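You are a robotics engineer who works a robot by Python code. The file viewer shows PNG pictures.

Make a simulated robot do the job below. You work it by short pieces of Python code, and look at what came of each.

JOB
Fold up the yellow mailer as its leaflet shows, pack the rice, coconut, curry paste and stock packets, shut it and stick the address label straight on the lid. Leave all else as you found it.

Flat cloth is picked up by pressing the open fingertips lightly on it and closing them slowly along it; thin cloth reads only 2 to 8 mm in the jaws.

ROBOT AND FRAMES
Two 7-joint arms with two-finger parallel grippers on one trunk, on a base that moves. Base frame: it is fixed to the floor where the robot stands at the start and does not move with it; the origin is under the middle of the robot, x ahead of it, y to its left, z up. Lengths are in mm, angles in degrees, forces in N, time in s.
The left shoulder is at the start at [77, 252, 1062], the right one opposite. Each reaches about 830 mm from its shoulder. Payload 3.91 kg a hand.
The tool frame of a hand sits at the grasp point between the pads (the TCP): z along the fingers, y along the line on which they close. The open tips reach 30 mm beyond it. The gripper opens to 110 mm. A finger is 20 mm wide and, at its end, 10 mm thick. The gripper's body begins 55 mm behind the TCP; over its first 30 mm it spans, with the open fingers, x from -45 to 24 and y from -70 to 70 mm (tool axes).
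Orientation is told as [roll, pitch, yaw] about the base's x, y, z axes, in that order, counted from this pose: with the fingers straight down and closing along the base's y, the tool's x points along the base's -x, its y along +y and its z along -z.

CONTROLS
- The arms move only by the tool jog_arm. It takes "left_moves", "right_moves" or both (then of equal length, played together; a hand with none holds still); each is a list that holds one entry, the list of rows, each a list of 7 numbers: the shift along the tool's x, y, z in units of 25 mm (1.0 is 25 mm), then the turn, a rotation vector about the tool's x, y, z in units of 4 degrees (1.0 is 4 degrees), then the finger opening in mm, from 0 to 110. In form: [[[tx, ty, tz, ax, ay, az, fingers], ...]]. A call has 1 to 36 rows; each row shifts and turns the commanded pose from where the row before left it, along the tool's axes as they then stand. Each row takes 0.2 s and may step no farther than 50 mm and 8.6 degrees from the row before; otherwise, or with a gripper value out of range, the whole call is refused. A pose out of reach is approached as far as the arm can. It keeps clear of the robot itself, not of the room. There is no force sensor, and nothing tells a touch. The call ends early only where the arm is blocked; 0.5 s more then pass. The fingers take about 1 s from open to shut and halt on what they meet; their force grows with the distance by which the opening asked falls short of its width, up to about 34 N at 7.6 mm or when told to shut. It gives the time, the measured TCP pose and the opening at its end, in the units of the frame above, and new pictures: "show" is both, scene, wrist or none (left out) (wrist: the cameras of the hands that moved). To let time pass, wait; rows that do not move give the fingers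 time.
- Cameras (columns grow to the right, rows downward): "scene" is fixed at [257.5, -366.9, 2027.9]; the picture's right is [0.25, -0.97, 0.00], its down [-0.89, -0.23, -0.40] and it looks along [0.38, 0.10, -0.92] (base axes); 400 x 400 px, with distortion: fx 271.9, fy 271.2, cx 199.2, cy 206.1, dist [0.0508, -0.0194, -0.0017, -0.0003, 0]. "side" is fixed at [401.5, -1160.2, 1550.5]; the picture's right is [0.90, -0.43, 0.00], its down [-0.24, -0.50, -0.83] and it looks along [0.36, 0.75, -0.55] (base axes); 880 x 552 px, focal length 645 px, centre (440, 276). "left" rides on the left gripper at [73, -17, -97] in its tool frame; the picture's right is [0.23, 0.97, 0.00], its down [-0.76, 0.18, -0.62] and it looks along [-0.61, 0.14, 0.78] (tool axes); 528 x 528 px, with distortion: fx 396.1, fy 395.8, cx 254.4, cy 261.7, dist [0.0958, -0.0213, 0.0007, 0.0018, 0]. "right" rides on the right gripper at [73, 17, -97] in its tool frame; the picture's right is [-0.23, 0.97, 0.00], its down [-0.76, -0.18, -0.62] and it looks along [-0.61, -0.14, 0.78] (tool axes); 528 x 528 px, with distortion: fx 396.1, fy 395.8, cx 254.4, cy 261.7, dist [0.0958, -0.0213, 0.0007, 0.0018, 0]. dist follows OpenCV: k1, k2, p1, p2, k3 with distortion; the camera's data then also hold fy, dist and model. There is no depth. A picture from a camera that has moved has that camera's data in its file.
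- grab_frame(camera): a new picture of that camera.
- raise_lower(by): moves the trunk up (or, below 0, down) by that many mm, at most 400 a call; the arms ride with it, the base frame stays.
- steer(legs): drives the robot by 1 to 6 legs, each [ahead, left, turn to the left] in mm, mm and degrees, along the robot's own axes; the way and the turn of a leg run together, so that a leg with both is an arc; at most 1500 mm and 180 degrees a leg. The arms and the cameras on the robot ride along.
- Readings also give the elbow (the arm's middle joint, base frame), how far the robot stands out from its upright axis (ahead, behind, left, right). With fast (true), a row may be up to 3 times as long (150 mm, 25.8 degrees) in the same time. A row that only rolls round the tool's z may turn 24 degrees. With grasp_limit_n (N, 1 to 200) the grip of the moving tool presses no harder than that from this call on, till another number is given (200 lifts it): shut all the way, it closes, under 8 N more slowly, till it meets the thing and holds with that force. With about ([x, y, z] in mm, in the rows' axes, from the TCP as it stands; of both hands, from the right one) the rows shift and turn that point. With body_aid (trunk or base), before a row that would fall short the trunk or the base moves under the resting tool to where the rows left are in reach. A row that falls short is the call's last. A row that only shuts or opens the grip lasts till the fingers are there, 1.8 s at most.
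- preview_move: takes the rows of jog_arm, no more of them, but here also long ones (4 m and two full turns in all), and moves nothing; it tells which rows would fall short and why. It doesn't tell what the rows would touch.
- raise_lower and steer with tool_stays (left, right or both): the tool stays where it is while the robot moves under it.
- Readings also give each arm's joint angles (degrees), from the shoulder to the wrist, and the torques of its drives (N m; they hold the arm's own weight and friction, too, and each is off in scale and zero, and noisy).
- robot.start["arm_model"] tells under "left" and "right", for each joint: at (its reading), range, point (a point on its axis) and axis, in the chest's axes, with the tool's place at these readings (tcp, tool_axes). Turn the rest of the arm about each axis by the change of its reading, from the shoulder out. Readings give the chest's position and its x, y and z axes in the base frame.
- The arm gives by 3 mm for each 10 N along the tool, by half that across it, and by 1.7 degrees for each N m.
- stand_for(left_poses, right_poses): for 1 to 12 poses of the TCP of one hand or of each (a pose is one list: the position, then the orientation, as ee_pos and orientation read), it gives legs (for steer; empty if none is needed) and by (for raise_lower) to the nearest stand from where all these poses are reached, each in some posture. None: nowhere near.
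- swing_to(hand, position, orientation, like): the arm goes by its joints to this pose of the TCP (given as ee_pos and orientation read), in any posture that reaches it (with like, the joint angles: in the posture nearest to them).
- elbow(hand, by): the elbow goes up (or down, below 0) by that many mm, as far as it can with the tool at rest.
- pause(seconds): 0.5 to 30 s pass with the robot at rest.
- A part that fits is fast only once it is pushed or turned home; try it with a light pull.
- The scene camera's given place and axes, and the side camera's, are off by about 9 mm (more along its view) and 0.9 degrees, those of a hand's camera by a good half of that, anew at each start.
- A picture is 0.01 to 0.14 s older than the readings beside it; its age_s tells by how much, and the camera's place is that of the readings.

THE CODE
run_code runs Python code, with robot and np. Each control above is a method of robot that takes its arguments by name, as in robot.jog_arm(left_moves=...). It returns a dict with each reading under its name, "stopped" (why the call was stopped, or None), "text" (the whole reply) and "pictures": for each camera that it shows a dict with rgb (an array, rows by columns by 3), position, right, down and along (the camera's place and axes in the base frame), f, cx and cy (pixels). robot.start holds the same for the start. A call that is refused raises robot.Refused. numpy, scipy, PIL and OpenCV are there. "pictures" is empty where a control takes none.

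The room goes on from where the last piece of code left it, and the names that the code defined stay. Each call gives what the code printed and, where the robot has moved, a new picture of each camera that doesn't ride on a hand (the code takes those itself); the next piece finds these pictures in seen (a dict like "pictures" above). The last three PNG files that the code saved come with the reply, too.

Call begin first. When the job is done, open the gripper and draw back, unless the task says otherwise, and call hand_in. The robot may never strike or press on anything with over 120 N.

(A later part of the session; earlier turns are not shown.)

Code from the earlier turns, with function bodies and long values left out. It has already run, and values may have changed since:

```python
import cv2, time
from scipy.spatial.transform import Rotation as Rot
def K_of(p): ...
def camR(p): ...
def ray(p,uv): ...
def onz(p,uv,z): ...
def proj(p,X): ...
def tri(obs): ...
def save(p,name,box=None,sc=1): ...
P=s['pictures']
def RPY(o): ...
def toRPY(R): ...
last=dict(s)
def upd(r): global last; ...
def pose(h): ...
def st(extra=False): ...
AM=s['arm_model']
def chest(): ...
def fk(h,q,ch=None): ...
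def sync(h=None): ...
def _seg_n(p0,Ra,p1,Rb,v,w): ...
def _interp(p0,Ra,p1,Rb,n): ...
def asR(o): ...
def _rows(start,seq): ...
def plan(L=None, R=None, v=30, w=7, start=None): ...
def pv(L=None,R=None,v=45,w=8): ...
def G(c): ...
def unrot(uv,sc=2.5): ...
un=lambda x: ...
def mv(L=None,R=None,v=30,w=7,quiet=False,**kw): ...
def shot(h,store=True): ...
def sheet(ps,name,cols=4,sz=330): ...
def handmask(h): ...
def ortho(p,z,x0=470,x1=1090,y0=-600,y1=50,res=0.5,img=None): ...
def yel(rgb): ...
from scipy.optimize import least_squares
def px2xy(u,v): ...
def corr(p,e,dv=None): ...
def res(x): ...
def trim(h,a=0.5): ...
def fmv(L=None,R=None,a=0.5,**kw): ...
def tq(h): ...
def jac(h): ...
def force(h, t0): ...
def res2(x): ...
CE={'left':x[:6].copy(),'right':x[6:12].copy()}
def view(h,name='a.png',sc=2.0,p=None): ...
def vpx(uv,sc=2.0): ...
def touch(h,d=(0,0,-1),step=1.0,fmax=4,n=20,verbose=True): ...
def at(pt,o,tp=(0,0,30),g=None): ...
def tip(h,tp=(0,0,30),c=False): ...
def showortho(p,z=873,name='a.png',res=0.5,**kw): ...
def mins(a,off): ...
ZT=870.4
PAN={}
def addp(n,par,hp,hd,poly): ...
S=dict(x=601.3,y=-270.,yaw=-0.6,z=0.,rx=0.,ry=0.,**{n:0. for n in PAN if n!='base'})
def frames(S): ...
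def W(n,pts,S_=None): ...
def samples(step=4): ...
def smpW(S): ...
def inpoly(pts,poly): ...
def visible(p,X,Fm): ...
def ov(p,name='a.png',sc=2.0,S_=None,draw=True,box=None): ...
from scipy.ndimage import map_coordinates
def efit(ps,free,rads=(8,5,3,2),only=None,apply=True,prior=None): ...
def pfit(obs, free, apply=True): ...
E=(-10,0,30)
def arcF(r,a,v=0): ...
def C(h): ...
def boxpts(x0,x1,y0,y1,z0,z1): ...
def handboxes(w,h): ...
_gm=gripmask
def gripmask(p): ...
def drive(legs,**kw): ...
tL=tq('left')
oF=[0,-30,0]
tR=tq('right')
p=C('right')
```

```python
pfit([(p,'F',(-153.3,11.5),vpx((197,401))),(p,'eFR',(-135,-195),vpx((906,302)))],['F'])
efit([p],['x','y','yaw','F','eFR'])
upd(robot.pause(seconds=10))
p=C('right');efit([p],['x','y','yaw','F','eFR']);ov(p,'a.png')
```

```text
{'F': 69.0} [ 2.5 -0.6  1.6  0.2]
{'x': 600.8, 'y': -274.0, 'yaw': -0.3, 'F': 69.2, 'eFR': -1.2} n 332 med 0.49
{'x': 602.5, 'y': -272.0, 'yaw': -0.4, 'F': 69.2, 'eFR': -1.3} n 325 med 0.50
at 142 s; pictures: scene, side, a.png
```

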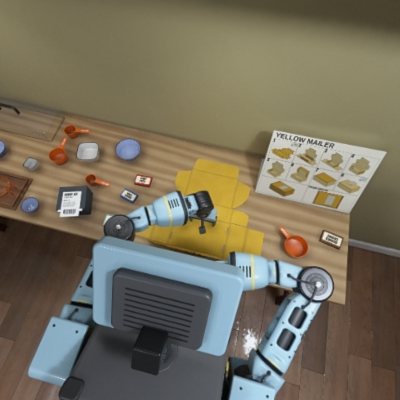

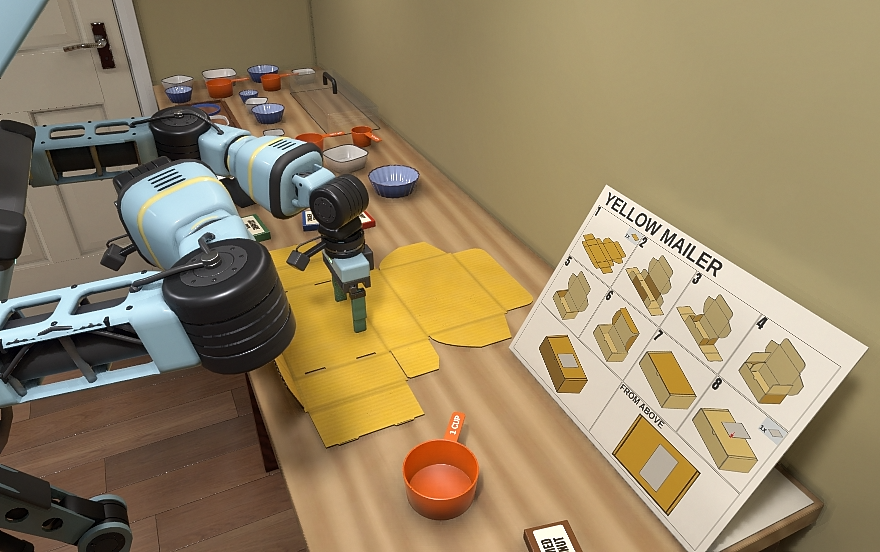

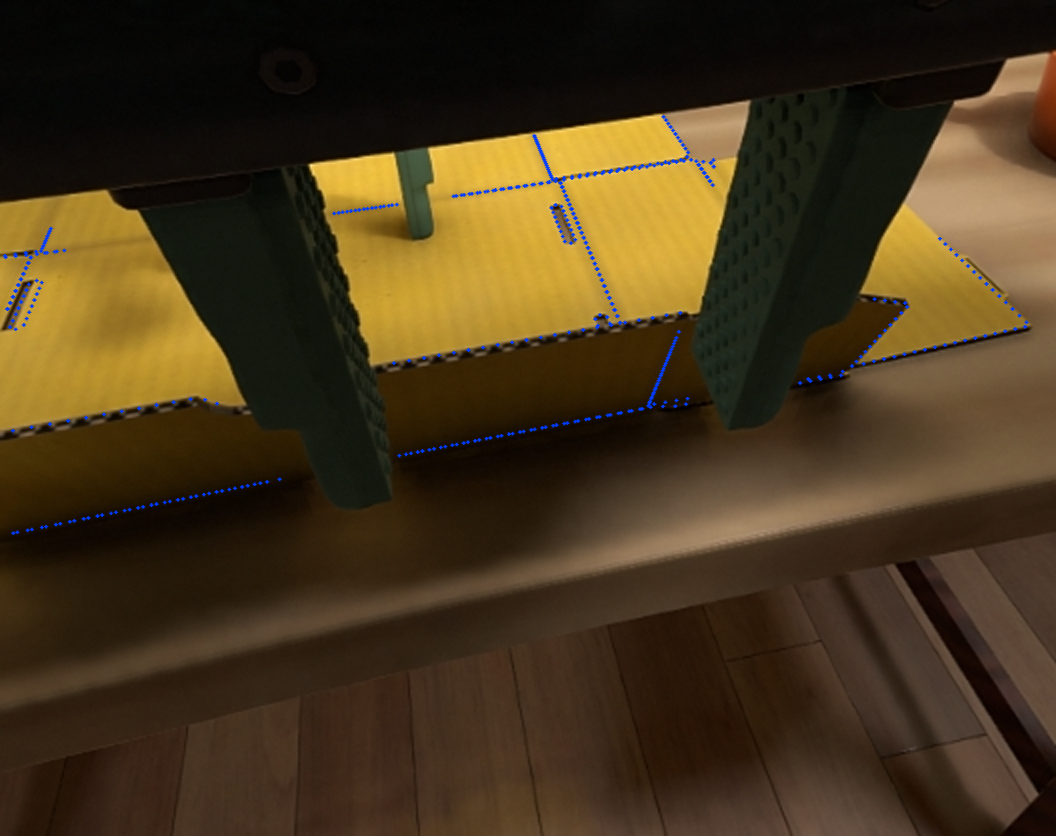

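```python
# calibrate fixed cameras on the flat blank at the start
S0=dict(S);S0.update(x=665.,y=-272.,yaw=-0.43,F=0,eFR=0)
def camfit(p,S_,e0=None,rads=(12,8,5,3,2),extra=None):
    e=np.zeros(6) if e0 is None else e0.copy()
    X,Dd,Fm=smpW(S_);yl=cv2.GaussianBlur(yel(p['rgb']),(0,0),0.7)
    for rad in rads:
        q=corr(p,e);q['mask']=np.full(p['rgb'].shape[:2],255,'u1');vis,uv=visible(q,X,Fm);ii=np.where(vis)[0]
        tt=proj(q,X[ii]+Dd[ii])-uv[ii];tt/=np.linalg.norm(tt,axis=1)[:,None];nn=np.c_[-tt[:,1],tt[:,0]]
        ks=np.arange(-rad-1,rad+1.01,.5);Q=uv[ii][:,None]+nn[:,None]*ks[None,:,None]
        pr=map_coordinates(yl,[Q[...,1],Q[...,0]],order=1);gd=abs(pr[:,4:]-pr[:,:-4]);j=gd.argmax(1);ok=gd.max(1)>.45
        tg=(uv[ii]+nn*ks[2:-2][j][:,None])[ok];ii=ii[ok];nn=nn[ok]
        so=least_squares(lambda e:np.r_[((proj(corr(p,e),X[ii])-tg)*nn).sum(1)*.5,e[:3]/8,e[3:]/.8],e,loss='soft_l1',f_scale=.5);e=so.x
    print(np.round(e,2).tolist(),len(ii),np.median(abs(so.fun))*2);return e
for c in('side','scene'):
    P[c]['hand']=c;CE[c]=camfit(P[c],S0)
sd=corr(P['side'],CE['side']);sc=corr(P['scene'],CE['scene'])
for n,a,b in [('leafTL',(822/3,391/3),(607,185)),('leafTR',(1160/3,457/3),(868,347)),('leafBL',(768/3,577/3),(509,349)),('cup rim',(296,246.5),(441,474)),('handle',(281,228),(458,414)),('coco',(331.5,239),(553,545)),('disp',(67,215.5),(211,173)),('rice',(115,221),(250,225.5)),('stock',(129,195),(313,216.5)),('curry',(143,180),(357,214)),('bowl',(127.5,149),(393,176)),('scup',(90.5,179),(300,174))]:
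    print(n,*tri([(sc,a),(sd,b)]))
LIM={h:np.array(AM[h]['range']) for h in AM}
def ik(h,p,Rm,q0=None,ez=None,ch=None):
    q0=np.array(last[h+'_joint angles'] if q0 is None else q0,float)
    def rs(q):
        a,b,pts,_=fk(h,q,ch)
        return np.r_[a-p,Rot.from_matrix(b.T@Rm).as_rotvec()*300,(q-q0)*0.01,[] if ez is None else [(pts[3][2]-ez)*.03]]
    so=least_squares(rs,np.clip(q0,LIM[h][:,0]+1.5,LIM[h][:,1]-1.5),bounds=(LIM[h][:,0]+1,LIM[h][:,1]-1))
    return so.x,np.linalg.norm(so.fun[:6])
def Rz_(zdir,xhint):
    z=np.array(zdir,float);z/=np.linalg.norm(z);x=np.array(xhint,float);x-=z*(x@z);x/=np.linalg.norm(x)
    return np.c_[x,np.cross(z,x),z]
for h,g in(('left',1),('right',-1)):
    for xh in([0,0,1],[1,0,0.3]):
        Rm=Rz_([-.42,-g*.87,-.26],xh);p_=np.array([730,-272+g*105,920])-30*Rm[:,2]
        q,e=ik(h,p_,Rm,ez=1150,ch=(chest()[0]+[100,0,0],chest()[1]));print(h,xh,q,round(e,1),fk(h,q,(chest()[0]+[100,0,0],chest()[1]))[2][[3,5]].ravel())
```

```text
[-6.55, -2.1, 7.91, 0.07, 0.61, -0.04] 328 0.45481703844853916
[-1.6, 6.72, 12.95, -0.32, -0.05, 0.23] 351 0.040014717867068915
leafTL [1004.4 -476.3 1135.7] [0.11312565328398154, 0.3736210025938085]
leafTR [ 996.5 -893.  1141.1] [0.10865922011565478, 0.540802284762915]
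leafBL [ 853.2 -480.5  879.6] [0.039206325804514164, 0.04164506572019636]
cup rim [ 633.4 -678.7  908.7] [0.2566566314315987, 0.9204921252608093]
handle [ 694.1 -606.5  918.6] [0.19248495775083257, 0.6623487488501982]
coco [ 703.6 -817.6  905.2] [0.3010458775371362, 1.206636574618657]
disp [522.1 277.  937.9] [0.8226628114031338, 1.5692626414132953]
rice [562.3  96.7 884.2] [0.705459808099493, 1.5106311292515078]
stock [695.7  81.3 883.2] [0.3306430756034879, 0.7319894592529095]
curry [783.2  43.  888. ] [0.26875832484103407, 0.6161956728903655]
bowl [919.6 166.  900.5] [0.08746801112731607, 0.2191815509274944]
scup [723.  274.2 898.6] [0.3182058460418615, 0.6423194757473747]
left [0, 0, 1] [101.6  24.8 -95.4  42.7 163.  -92.3  71.6] 0.1 [ 534.5   89.1 1067.8  822.3   24.2  977.2]
left [1, 0, 0.3] [101.6  24.8 -95.4  42.6 163.  -92.3 150.5] 0.1 [ 534.5   89.  1067.8  822.4   24.2  977.2]
right [0, 0, 1] [ 116.7   16.  -145.5   43.1   26.7   93.  -125.7] 0.0 [ 555.  -603.1 1127.7  822.3 -568.3  977.2]
right [1, 0, 0.3] [ 116.8   15.9 -146.    43.    27.2   93.1  -47. ] 0.0 [ 555.2 -602.4 1128.   822.4 -568.3  977.2]
at 142 s; pictures: none, as the robot has not moved
```

```python
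S.update(x=601.8,y=-272.3,yaw=-0.4)
oF=[0,-45,0]
mv(R=at(arcF(90,50,-60),[0,-30,0],E,0));upd(robot.pause(seconds=0.5))
fmv(R=at(arcF(66,55,-60),[0,-35,0],E,0),v=10);tR=tq('right')
for a in(75,90,110,125,137):
    mv(R=at(arcF(66,a,-60),oF if a>80 else [0,-38,0],E),v=6,quiet=True);print(a,force('right',tR))
p=C('right');S['F']=137;efit([p],['F'],only=['F','eFR']);ov(p,'a.png')
mv(R=[at(arcF(68,a,-60),oF,E) for a in(125,110,95,80,70)],v=8,quiet=True)
fmv(R=at(arcF(135,62,-70),[0,-10,0],E,70))
p=C('right');S['F']=85;ov(p,'b.png')
```

```text
right [ 439.7 -333.   960.7] [ -0.1 -30.2   0. ] err [-0.9 -1.7 -0.6] ang 0.2 w 0.0 q [ 124   20 -102  137 -118   93  -62]
right [ 459.  -331.3  945.1] [ -0.3 -35.1   0. ] err [0.2 0.2 0.8] ang 0.3 w 0.0 q [ 123   20 -106  136 -126   93  -61]
75 [-2.1  0.8 -0.6]
90 [-3.5  1.1 -0.5]
110 [-3.9  1.5 -1. ]
125 [-5.3 -1.4 -0.2]
137 [-8.8 -2.8  4.8]
{'F': 134.4} n 55 med 0.98
right [ 442.4 -341.  1018.3] [ 0.2 -9.9  0.2] err [-1.2  0.3 -0.1] ang 0.3 w 69.9 q [126  27 -90 127 -89  90 -80]
at 155 s; pictures: scene, side, a.png, b.png
```

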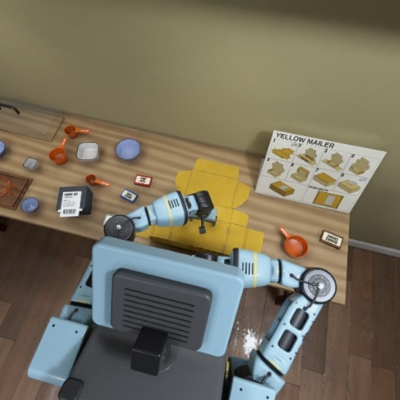

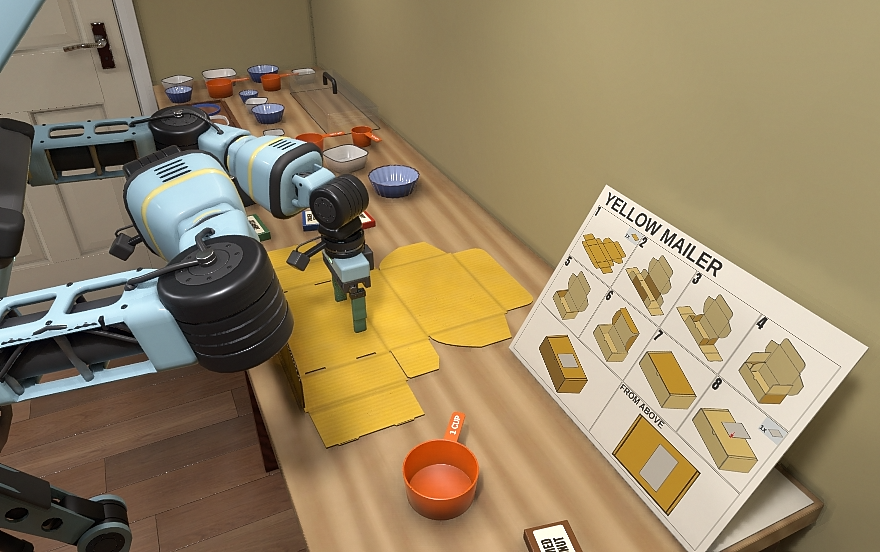

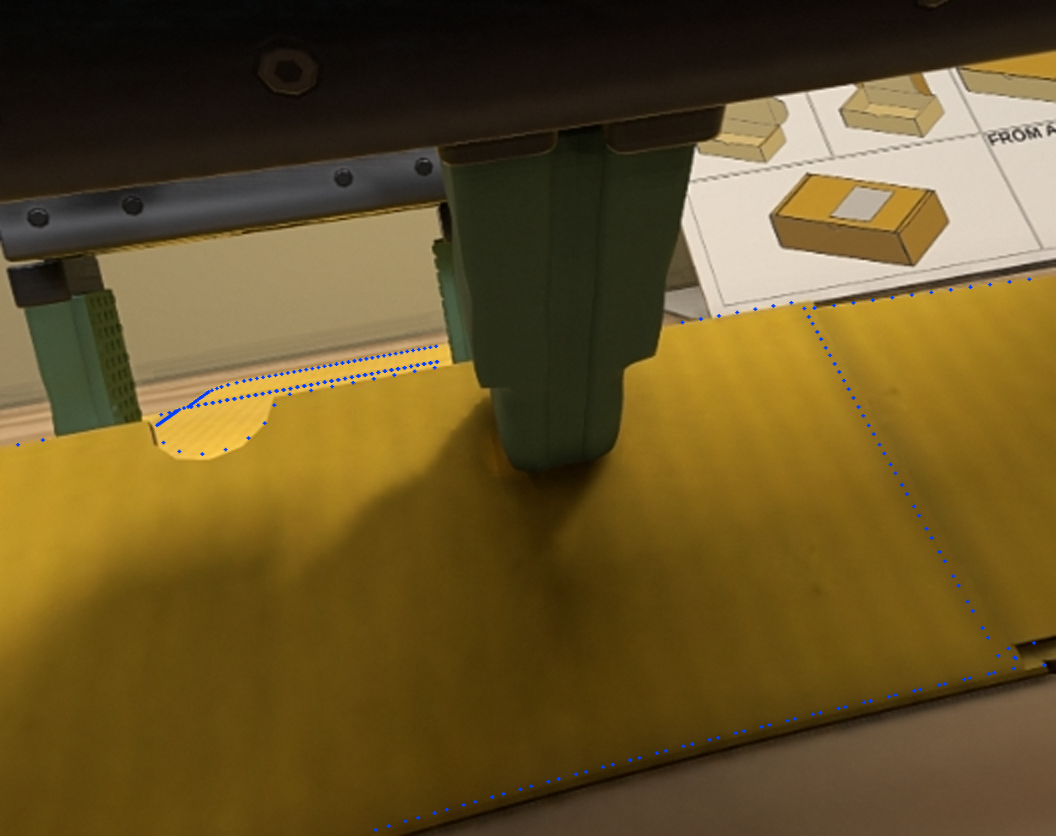

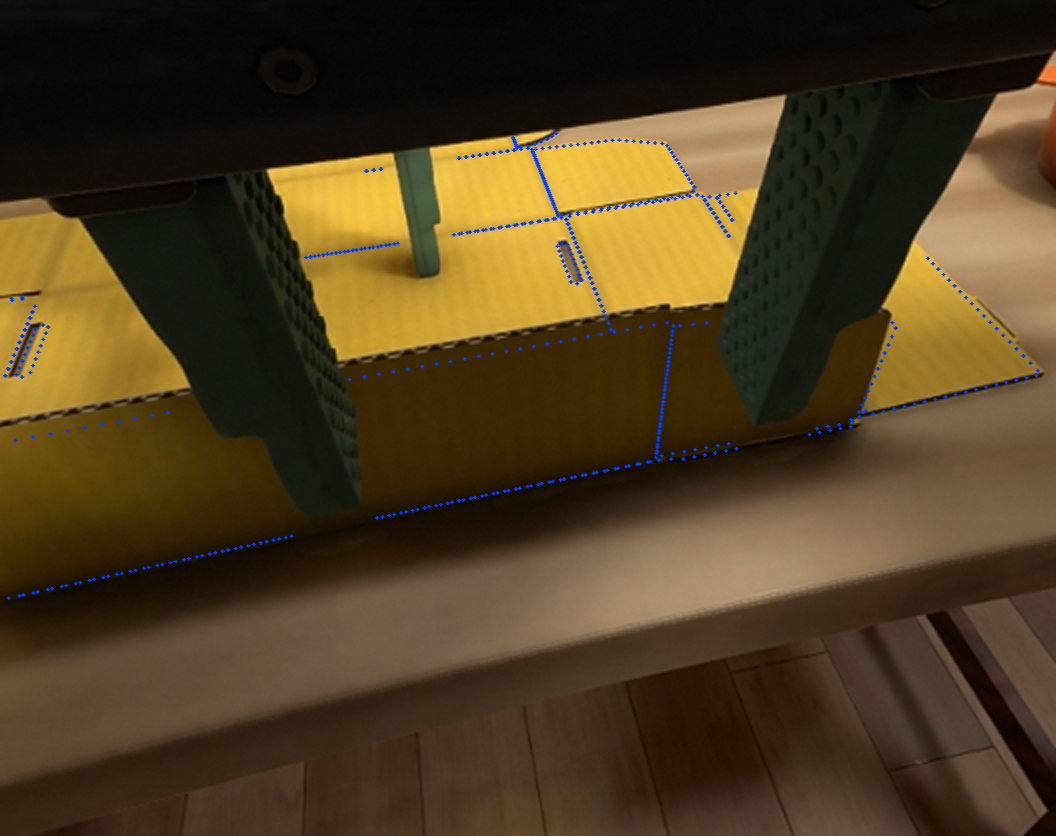

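```python
S['F']=90;efit([p],['x','y','yaw','F','eFR'])
mv(L=([655,-272,925],),v=8)
fmv(L=([580,-60,1060],[0,0,-20],60))
pl=C('left');ps=C('side')
efit([p,pl,ps],['x','y','yaw','F','eFR','eFL']);ov(pl,'a.png')
OBS=dict(cup=(np.array([633,-679]),52,912),handle=(np.array([680,-622]),28,922),coco=(np.array([704,-818]),48,906),disp=(np.array([600,315]),85,950),rice=(np.array([562,97]),52,892),stock=(np.array([696,81]),38,890),curry=(np.array([783,43]),42,892),bowl=(np.array([920,166]),62,905),scup=(np.array([725,250]),50,905))
def spheres(h,q,w=None,ch=None):
    p_,Rm,pts,ax=fk(h,q,ch);out=[]
    for t_ in np.linspace(.2,1,5): out.append((pts[1]+(pts[3]-pts[1])*t_,62,'upper'))
    for t_,r_ in((.2,50),(.4,62),(.6,70),(.8,55),(1,55)): out.append((pts[3]+(pts[5]-pts[3])*t_,r_,'fore%.1f'%t_))
    for z_ in(-140,-105): out.append((p_+Rm@[0,0,z_],42,'wrist'))
    out.append((p_+Rm@[78,-17 if h=='left' else 17,-103],24,'cam'))
    for a in(-45,24):
        for b in(-70,70):
            for c in(-55,-85): out.append((p_+Rm@[a,b,c],0,'body'))
    return out
def clear(h,q=None,ch=None,n=3):
    q=last[h+'_joint angles'] if q is None else q;res_=[]
    for c,r_,nm in spheres(h,q,ch=ch):
        if c[0]+r_>463: res_.append((c[2]-r_-ZT,nm,'table'))
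        for k,(xy,R_,top) in OBS.items():
            res_.append((np.hypot(max(np.linalg.norm(c[:2]-xy)-R_,0),max(c[2]-top,0))-r_,nm,k))
        a=np.array([850,872.]);d=np.array([151,266.]);t_=np.clip((c[[0,2]]-a)@d/(d@d),0,1)
        res_.append((np.hypot(np.linalg.norm(c[[0,2]]-a-t_*d),max(c[1]+476,0))-r_,nm,'leaflet'))
        res_.append((1063-c[0]-r_,nm,'wall'))
    return [(round(float(a)),b,c) for a,b,c in sorted(res_)[:n]]
print(clear('left'),clear('right'))
```

```text
{'x': 601.4, 'y': -273.5, 'yaw': -0.1, 'F': 91.1, 'eFR': -1.9} n 357 med 0.38
left [ 655.6 -273.1  926.5] [-0.1  0.  -0.1] err [ 0.6 -1.1  1.5] ang 0.1 w 89.7 q [117   4 -98  61  95 -83  57]
left [ 581.2  -61.2 1060.3] [  0.1  -0.3 -20.1] err [ 1.2 -1.2  0.3] ang 0.3 w 59.7 q [129  42 -91  99 101 -96  37]
{'x': 602.1, 'y': -272.5, 'yaw': -0.4, 'F': 90.8, 'eFR': -2.1, 'eFL': 0.0} n 1411 med 0.52
[(226, 'body', 'rice'), (235, 'body', 'stock'), (239, 'body', 'rice')] [(208, 'wrist', 'table'), (209, 'body', 'table'), (209, 'body', 'table')]
at 159 s; pictures: scene, side, a.png
```

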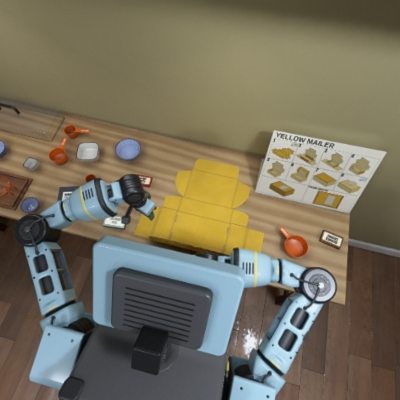

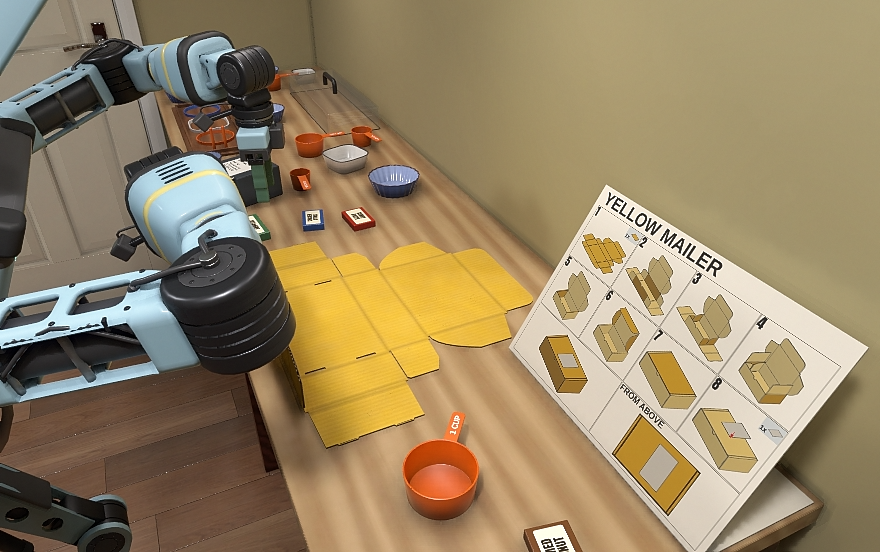

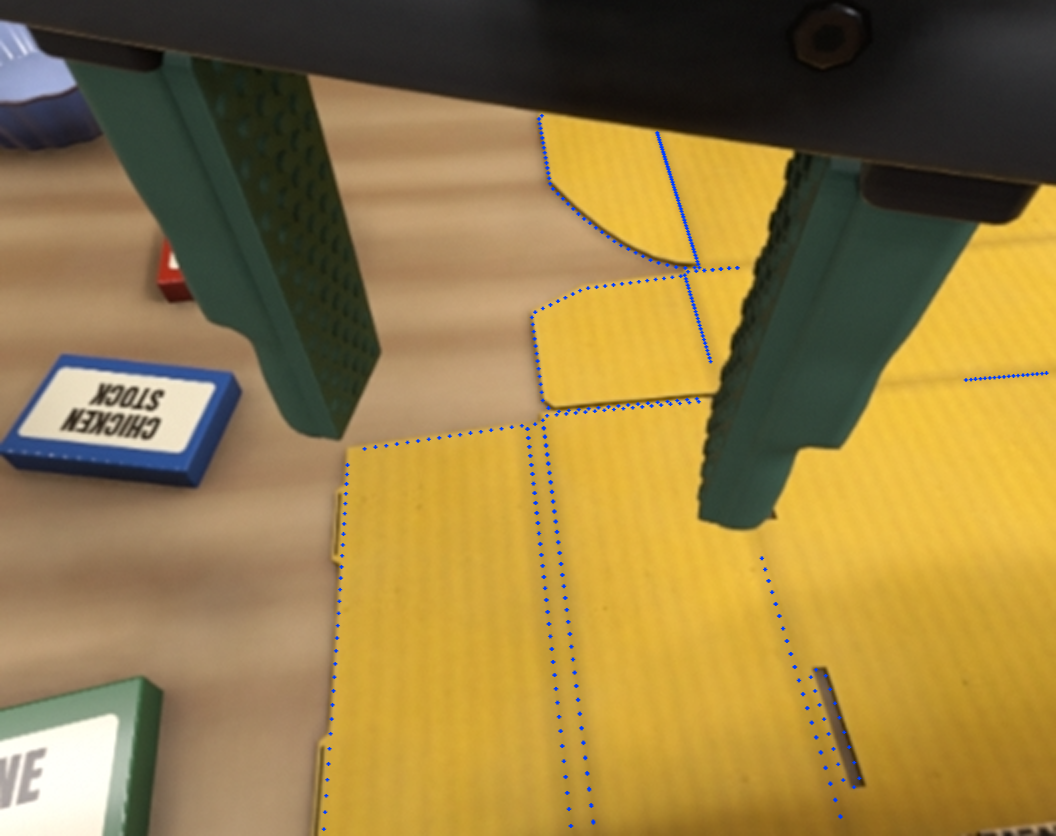

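```python
fmv(R=([450,-341,1040],[0,0,-45],40))
drive([[85,0,0]])
gp=W('F',[-79.3-58,-35]);print(gp)
fmv(R=([gp[0],gp[1],1000],[0,0,-90.4],40))
fmv(R=([gp[0],gp[1],980],))
p=C('right');efit([p],['x','y','yaw','F']);ov(p,'a.png')
print(W('F',[-79.3-58,-35]),pose('right')[0])
```

```text
right [ 449.6 -342.1 1040.4] [ -0.2  -0.4 -44.9] err [-0.4 -1.1  0.4] ang 0.5 w 40.0 q [125  26 -88 119 -79  92 -42]
None [150.1, -277.3, -0.2]
[ 523.3 -307.   929.4]
right [ 523.5 -307.7  999.8] [  0.   -0.4 -90.3] err [ 0.2 -0.7 -0.2] ang 0.4 w 40.0 q [125  20 -92 118 -81  87   8]
right [ 523.1 -307.8  980. ] [  0.   -0.4 -90.4] err [-0.2 -0.8  0. ] ang 0.2 w 40.0 q [124  20 -93 119 -84  87   8]
{'x': 600.4, 'y': -269.9, 'yaw': -0.2, 'F': 90.9} n 183 med 0.49
[ 521.9 -304.6  929.4] [ 523.1 -307.8  980. ]
at 165 s; pictures: scene, side, a.png
```

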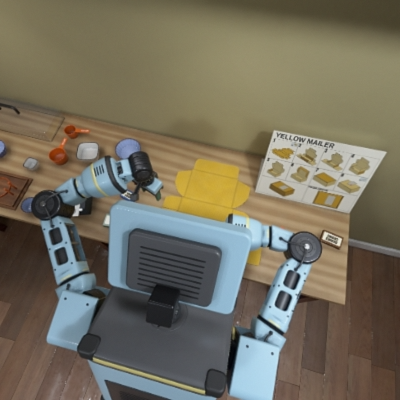

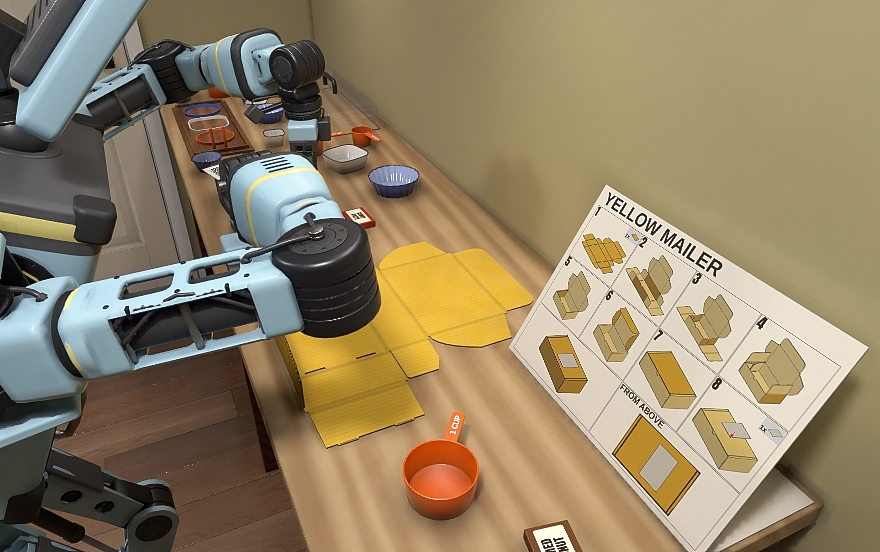

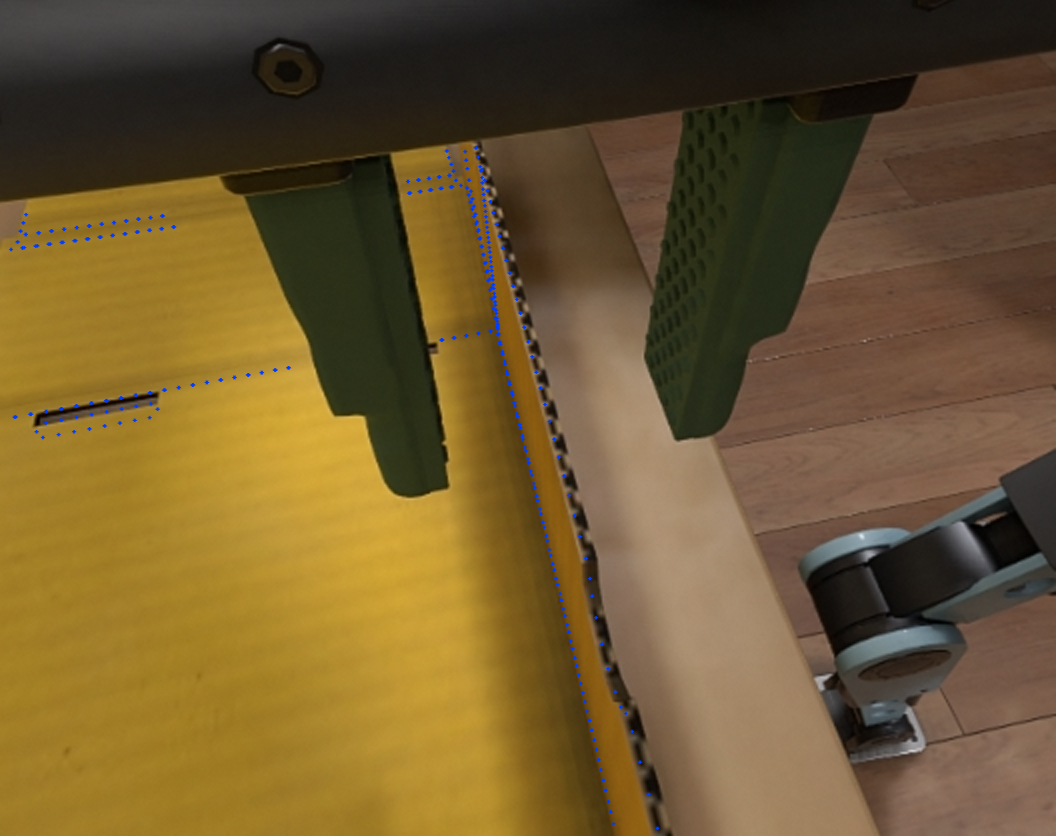

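```python
S.update(x=601.6,y=-272.3,yaw=-0.4)
mv(R=([522.7,-285,916],),v=12)
mv(R=(None,None,0));upd(robot.pause(seconds=0.6));print(last['right_gripper_width'])
mv(R=([505,-285,990],),v=8)
mv(R=([490,-285,1060],),v=8)
fmv(L=([620,20,1050],[0,0,-45],60))
pl=C('left');ov(pl,'a.png',draw=False)
```

```text
right [ 522.  -284.8  916.7] [  0.   -0.4 -90.4] err [-0.7  0.2  0.7] ang 0.1 w 40.0 q [118  16 -98 115 -92  83  10]
right [ 522.  -284.8  916.6] [  0.   -0.4 -90.4] err [-0.7  0.2  0.6] ang 0.1 w 2.8 q [118  16 -98 115 -92  83  10]
2.8
right [ 504.5 -284.5  990.8] [ -0.1  -0.4 -90.4] err [-0.5  0.5  0.8] ang 0.1 w 2.8 q [126  16 -91 119 -82  87  13]
right [ 488.2 -286.4 1060.1] [ -0.1  -0.4 -90.4] err [-1.8 -1.4  0.1] ang 0.1 w 2.8 q [132  16 -84 118 -72  92  14]
left [ 619.9   19.2 1050.4] [  0.    0.1 -45.1] err [-0.1 -0.8  0.4] ang 0.1 w 59.7 q [ 127   58  -86  110  100 -101    8]
at 174 s; pictures: scene, side, a.png
```

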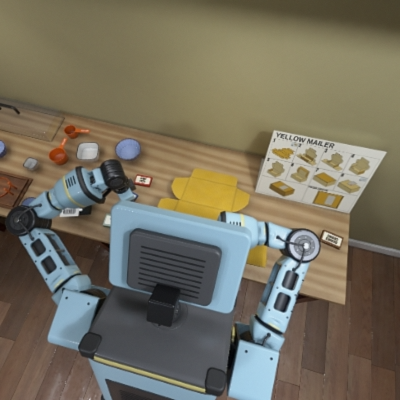

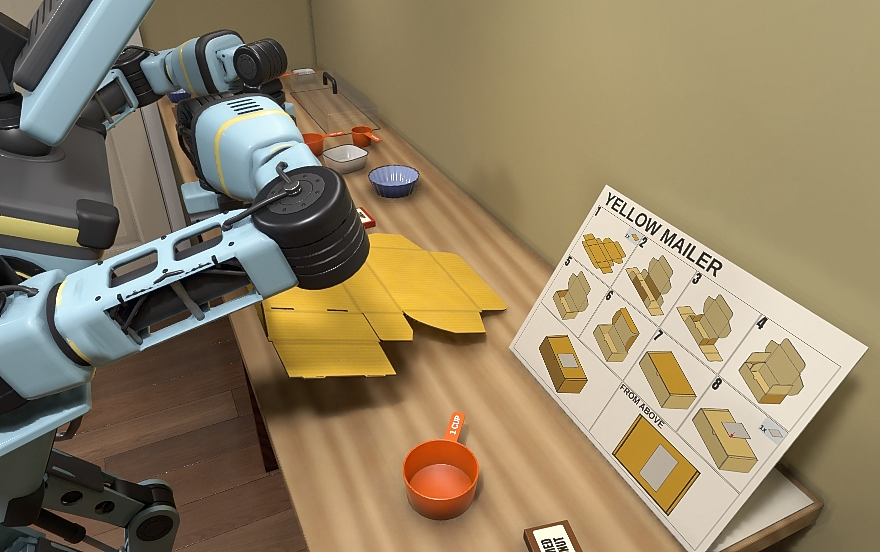

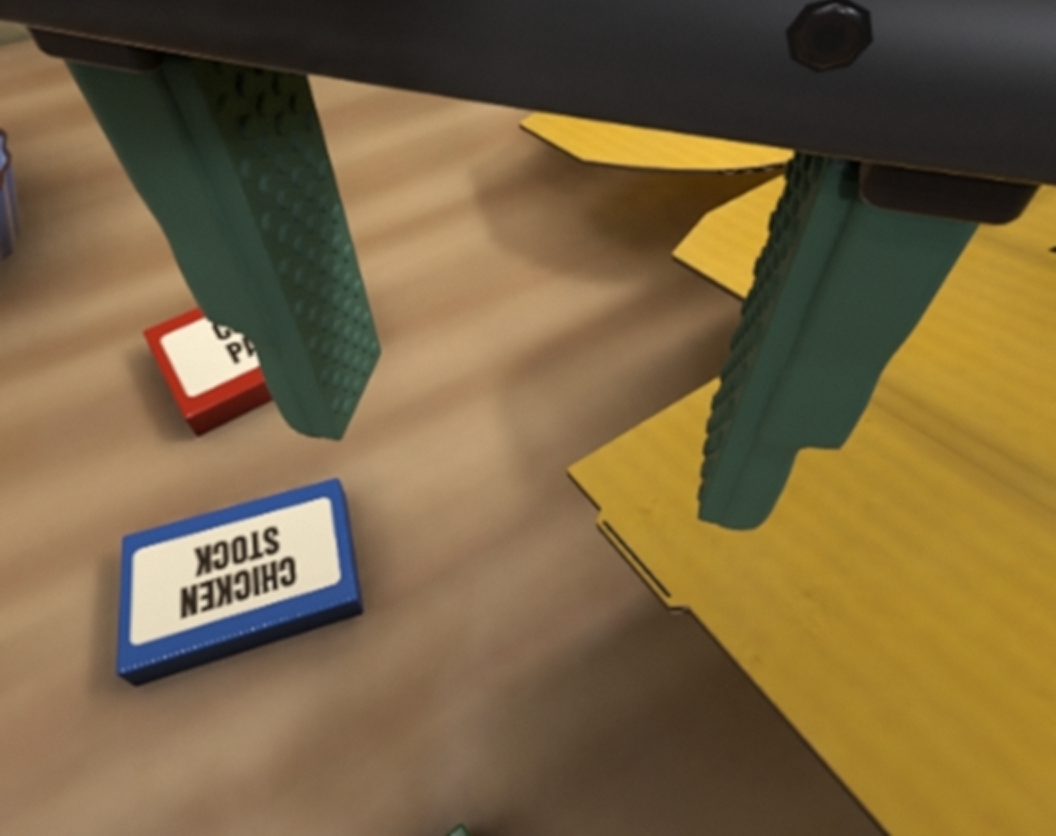

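```python
ps=C('side');pr=C('right')
S.update(x=565,z=110,ry=22,F=68)
pfit([(ps,'IR',(-73.5,-274.3),(289,377)),(ps,'IR',(72.5,-274.3),(396,375)),(ps,'eBR',(134.5,-195),(411,340)),(ps,'DR',(277.5,-176.3),(485,333)),(pl,'IL',(72.5,274.3),vpx((568,472))),(pl,'eBL',(134.5,195),vpx((673,257))),(pl,'DL',(277.5,176.3),vpx((521,125)))],['x','y','z','ry','yaw','OL','OR','B','lid'])
efit([ps,pl],['x','y','z','ry','rx','yaw','OL','OR','B','lid','T'],only=[n for n in PAN if n not in('F','eFL','eFR')])
ov(ps,'a.png',box=(230,200,560,450),sc=3)
print(W('lid',[[199,105],[180,105]]),W('DL',[[195,163],[219,176]]),W('eBL',[[134.5,195],[147,169]]),W('base',[-79.3,0]))
RL=Rz_([-.2,-.955,-.22],[0,0,1]);print(toRPY(RL))
for tp_ in([700,-60,950],[700,-167,935],[745,-167,915],[640,-167,985],[560,-167,945]):
    q,e=ik('left',np.array(tp_)-30*RL[:,2],RL);print(q,round(e,1),fk('left',q)[2][3],clear('left',q))
```

```text
{'x': 559.2, 'y': -274.0, 'z': 105.1, 'ry': 19.8, 'yaw': -0.3, 'OL': 5.4, 'OR': 5.6, 'B': 17.0, 'lid': -17.4} [ 0.1  0.  -0.3 -0.1  0.4  0.6 -0.4 -0.4  0.1 -0.  -0.2  0.2  0.2 -0.1]
{'x': 564.1, 'y': -273.8, 'z': 121.1, 'ry': 19.2, 'rx': -0.1, 'yaw': -0.2, 'OL': 0.0, 'OR': -0.7, 'B': -0.6, 'lid': 1.6, 'T': -1.9} n 818 med 0.51
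[[ 752.4 -169.5  927.1]
 [ 734.3 -169.4  933. ]] [[ 748.7 -111.5  928.3]
 [ 771.6  -98.5  920.8]] [[ 691.5  -79.3  947.5]
 [ 703.2 -105.3  943.4]] [ 489.1 -273.5 1018.5]
[-0.  77.3 78.2]
[ 99.6  48.9 -86.4  65.2 162.3 -82.5  78.3] 0.0 [ 449.4  207.3 1070.6] [(28, 'fore0.6', 'disp'), (33, 'body', 'curry'), (39, 'body', 'curry')]
[ 97.9  41.4 -86.1  72.2 160.2 -68.4  81.6] 0.0 [ 473.7  173.9 1054.6] [(36, 'fore1.0', 'curry'), (39, 'body', 'table'), (39, 'body', 'table')]
[ 94.6  31.  -78.5  52.2 154.3 -78.9  80.6] 0.0 [ 498.8  122.3 1032.2] [(16, 'fore1.0', 'curry'), (19, 'wrist', 'curry'), (19, 'body', 'table')]
[104.4  52.5 -90.9  93.5 163.  -58.8  85.9] 0.0 [ 439.2  221.9 1090.9] [(87, 'fore0.4', 'disp'), (87, 'fore0.6', 'disp'), (88, 'fore1.0', 'stock')]
[101.5  61.  -96.9 109.7 163.  -49.   79.3] 0.0 [ 397.9  252.9 1086.7] [(48, 'fore1.0', 'rice'), (49, 'body', 'table'), (49, 'body', 'table')]
at 174 s; pictures: a.png
```

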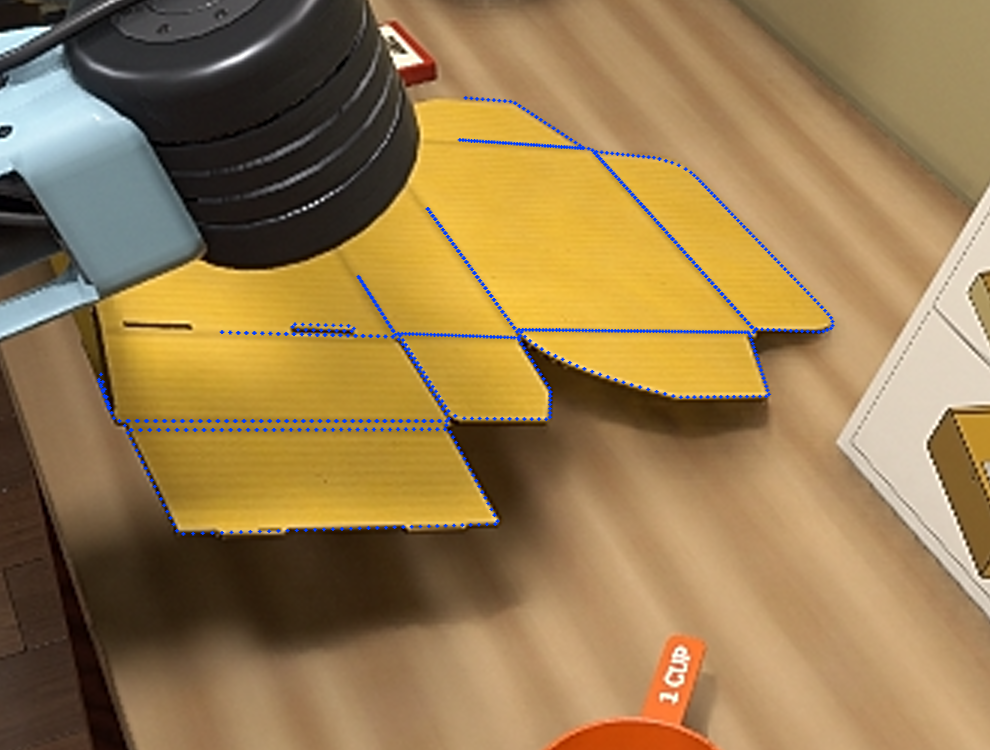

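```python
mv(R=([482,-285,1098],),v=8)
RL=Rz_([-.15,-.94,-.3],[0,0,1])
mv(L=([700,10,1060],[0,0,0],0))
pv(L=[at([750,-50,1010],RL),at([750,-70,945],RL),at([750,-167,935],RL)])
for tp_ in([750,-50,1010],[750,-70,945],[750,-167,935],[745,-167,915]):
    q,e=ik('left',np.array(tp_)-30*RL[:,2],RL);print(q,round(e,1),fk('left',q)[2][3],clear('left',q))
ps=C('side');S['z']+=38;S['x']-=8
efit([ps],['z','ry','B','lid'],only=[n for n in PAN if n not in('F','eFL','eFR')],rads=(20,12,6,3));ov(ps,'a.png',box=(230,170,560,420),sc=3)
```

```text
right [ 480.4 -288.  1097.6] [ -0.1  -0.4 -90.4] err [-1.6 -3.  -0.4] ang 0.1 w 2.8 q [136  16 -80 117 -66  95  14]
left [ 702.1    8.8 1061.3] [ 0.2 -0.1 -0.2] err [ 2.1 -1.2  1.3] ang 0.3 w 0.1 q [ 129   47  -89   90   98 -100   44]
every row is in reach
[103.5  43.1 -76.3  54.1 152.2 -88.6  88.8] 0.0 [ 475.7  181.5 1090.2] [(82, 'fore0.6', 'disp'), (85, 'fore0.4', 'disp'), (101, 'body', 'curry')]
[ 97.   39.7 -75.2  51.6 149.8 -86.1  83.4] 0.0 [ 479.3  165.7 1057.7] [(39, 'body', 'stock'), (40, 'body', 'curry'), (47, 'body', 'stock')]
[ 95.6  34.  -75.7  59.2 147.8 -73.8  87.9] 0.0 [ 493.6  137.6 1045.2] [(47, 'body', 'table'), (47, 'body', 'table'), (51, 'wrist', 'curry')]
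[ 93.6  33.9 -75.8  59.1 147.5 -73.2  86.1] 0.0 [ 490.2  137.2 1035.6] [(27, 'body', 'table'), (27, 'body', 'table'), (33, 'wrist', 'curry')]
{'z': 152.7, 'ry': 26.0, 'B': 0.9, 'lid': 1.8} n 726 med 0.52
at 177 s; pictures: scene, side, a.png
```

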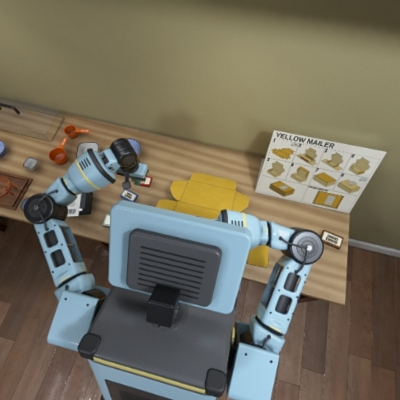

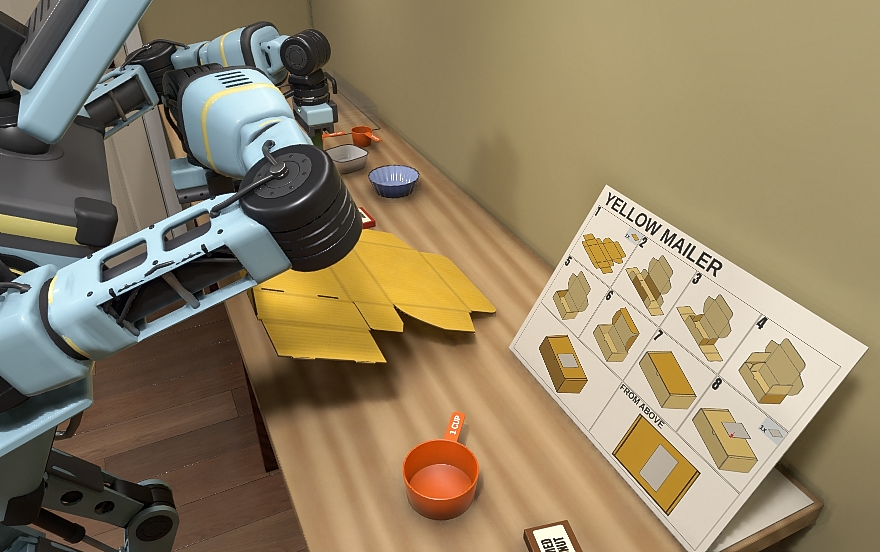

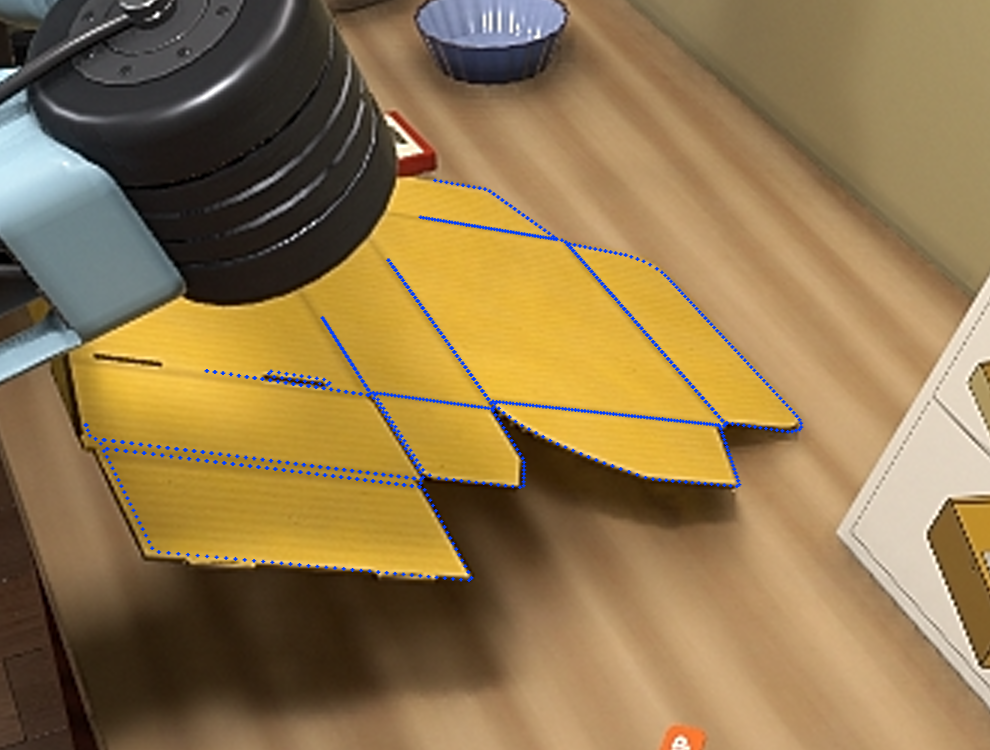

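```python
RR0=RPY([0,0,-90.4])
def Ry(a): return Rot.from_euler('y',a,degrees=True).as_matrix()
def Rx(a): return Rot.from_euler('x',a,degrees=True).as_matrix()
def RZ(a): return Rot.from_euler('z',a,degrees=True).as_matrix()
CR=(0,0,916.5-871.5)  # front crease in the right tool frame
mv(R=at([484,-285,1098-45+38],Ry(12)@RR0,CR),v=8,w=3)
fmv(L=at([735,-50,1010],RL),v=20);print(clear('left'))
ps=C('side');pl=C('left');S.update(ry=30,z=220-40,x=484+68)
efit([ps],['x','z','ry','B','lid'],only=[n for n in PAN if n not in('F','eFL','eFR')],rads=(14,9,6,3))
efit([ps,pl],['x','y','yaw','z','ry','B','lid'],only=[n for n in PAN if n not in('F','eFL','eFR')])
ov(pl,'a.png')
print(W('lid',[[204,105]]),W('DL',[[195,163],[219,176]]),W('eBL',[[134.5,195],[147,169]]),W('IL',[72.5,274]),W('base',[-79.3,0]))
```

```text
right [ 492.  -286.1 1135.9] [-11.8   0.  -90.2] err [-1.4 -1.1  0.9] ang 0.3 w 2.8 q [134  15 -77 106 -56 100   7]
left [ 740.5  -22.  1020. ] [ 0.3 72.3 81.2] err [ 1.  -0.3  1. ] ang 0.2 w 0.1 q [101  46 -72  60 150 -87  92]
[(75, 'fore0.6', 'disp'), (78, 'fore0.4', 'disp'), (96, 'fore0.2', 'disp')]
{'x': 554.7, 'z': 183.7, 'ry': 31.4, 'B': 0.4, 'lid': 3.1} n 607 med 0.54
{'x': 553.2, 'y': -273.9, 'yaw': -0.3, 'z': 184.0, 'ry': 30.2, 'B': -0.7, 'lid': 2.9} n 739 med 0.50
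[[ 730.3 -169.7  953.5]] [[ 722.6 -111.6  957.7]
 [ 743.8  -98.7  946.4]] [[ 669.7  -79.4  986.8]
 [ 680.4 -105.4  980.4]] [ 616.8   -0.2 1018.5] [ 484.7 -273.6 1095.3]
at 182 s; pictures: scene, side, a.png
```

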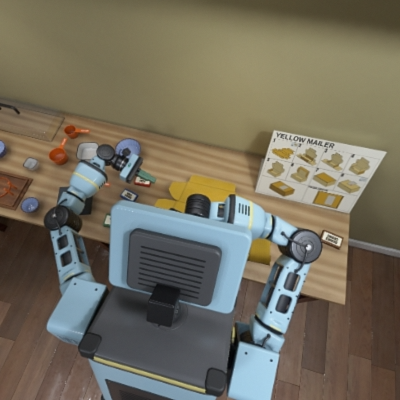

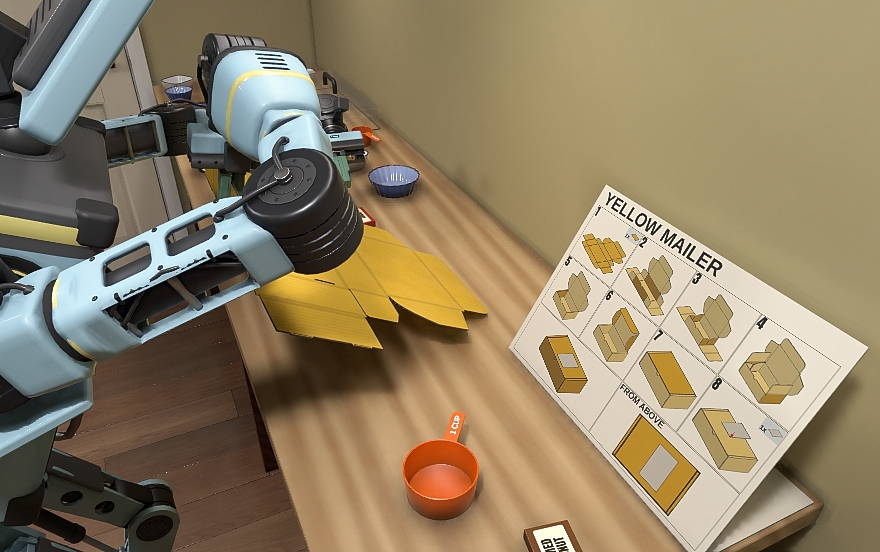

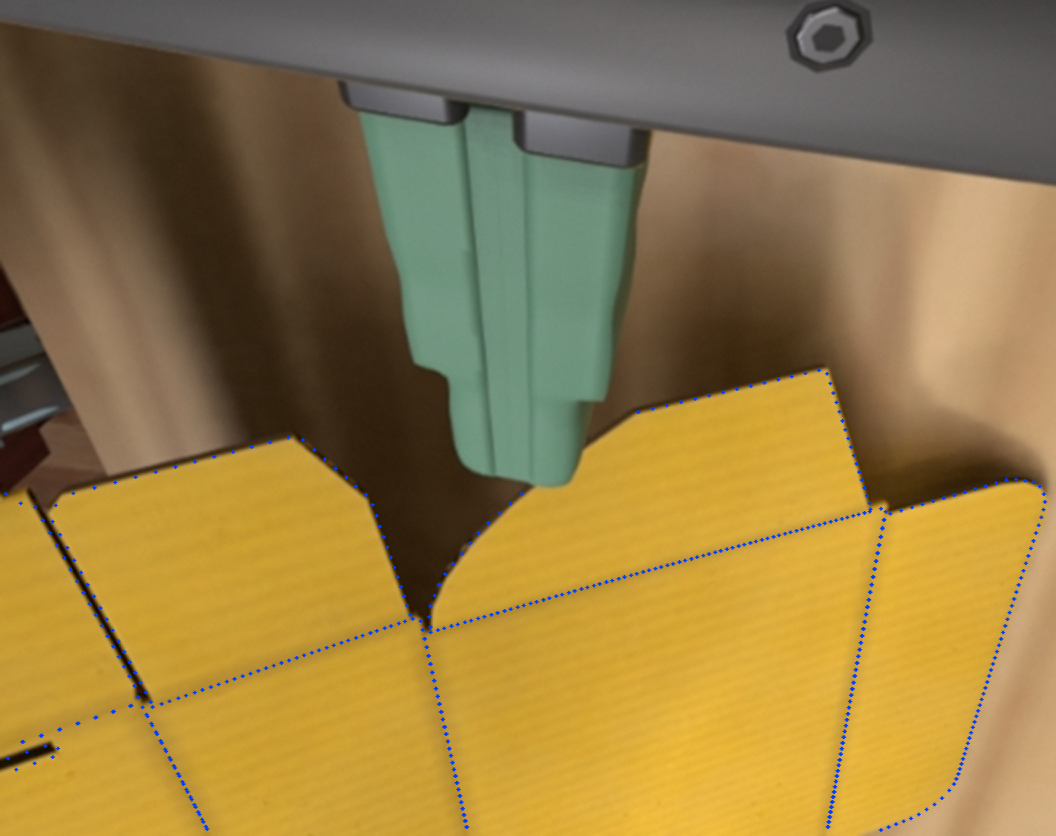

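```python
fmv(L=at([726,-80,932],RL),v=12);print(clear('left'))
mv(L=at([724,-172,920],RL),v=10);print(clear('left'))
Ls=[];Rs=[]
for g_,lean in((27,12),(22,10),(16,8),(10,5),(4,2),(-2,-2),(-7,-5),(-10.3,-8)):
    gr=np.radians(g_);Ls.append(at([480+283*np.cos(gr)-4,-172,916],RL));Rs.append(at([480,-285,927+283*np.sin(gr)],Ry(lean)@RR0,CR))
mv(L=Ls,R=Rs,v=8,w=3);print(clear('left'),tip('right',CR))
ps=C('side');pl=C('left');S.update(ry=-10,z=17,x=558,F=90)
ov(pl,'a.png');ov(ps,'b.png',box=(230,170,560,450),sc=3)
```

```text
left [731.3 -52.6 941.9] [ 0.  72.4 80.9] err [ 0.8 -0.9  0.9] ang 0.1 w 0.1 q [ 89  43 -65  62 143 -82  88]
[(24, 'body', 'curry'), (31, 'body', 'curry'), (33, 'body', 'stock')]
left [ 727.  -142.   928.6] [-0.3 72.8 80.4] err [-1.5  1.7 -0.4] ang 0.4 w 0.1 q [ 88  37 -67  68 141 -71  92]
[(31, 'body', 'table'), (31, 'body', 'table'), (37, 'fore1.0', 'curry')]
left [ 759.4 -142.7  923.9] [-0.6 72.8 80.1] err [ 0.5  1.  -1.1] ang 0.4 w 0.1 q [ 91  31 -69  56 142 -76  88]
right [ 473.5 -286.2  921.2] [  8.    0.4 -90.6] err [-0.2 -1.2  0.2] ang 0.4 w 2.8 q [ 122   13 -100  128  -99   83   27]
[(26, 'body', 'table'), (26, 'body', 'table'), (31, 'wrist', 'curry')] [ 479.8 -286.   876.6]
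at 194 s; pictures: scene, side, a.png, b.png
```

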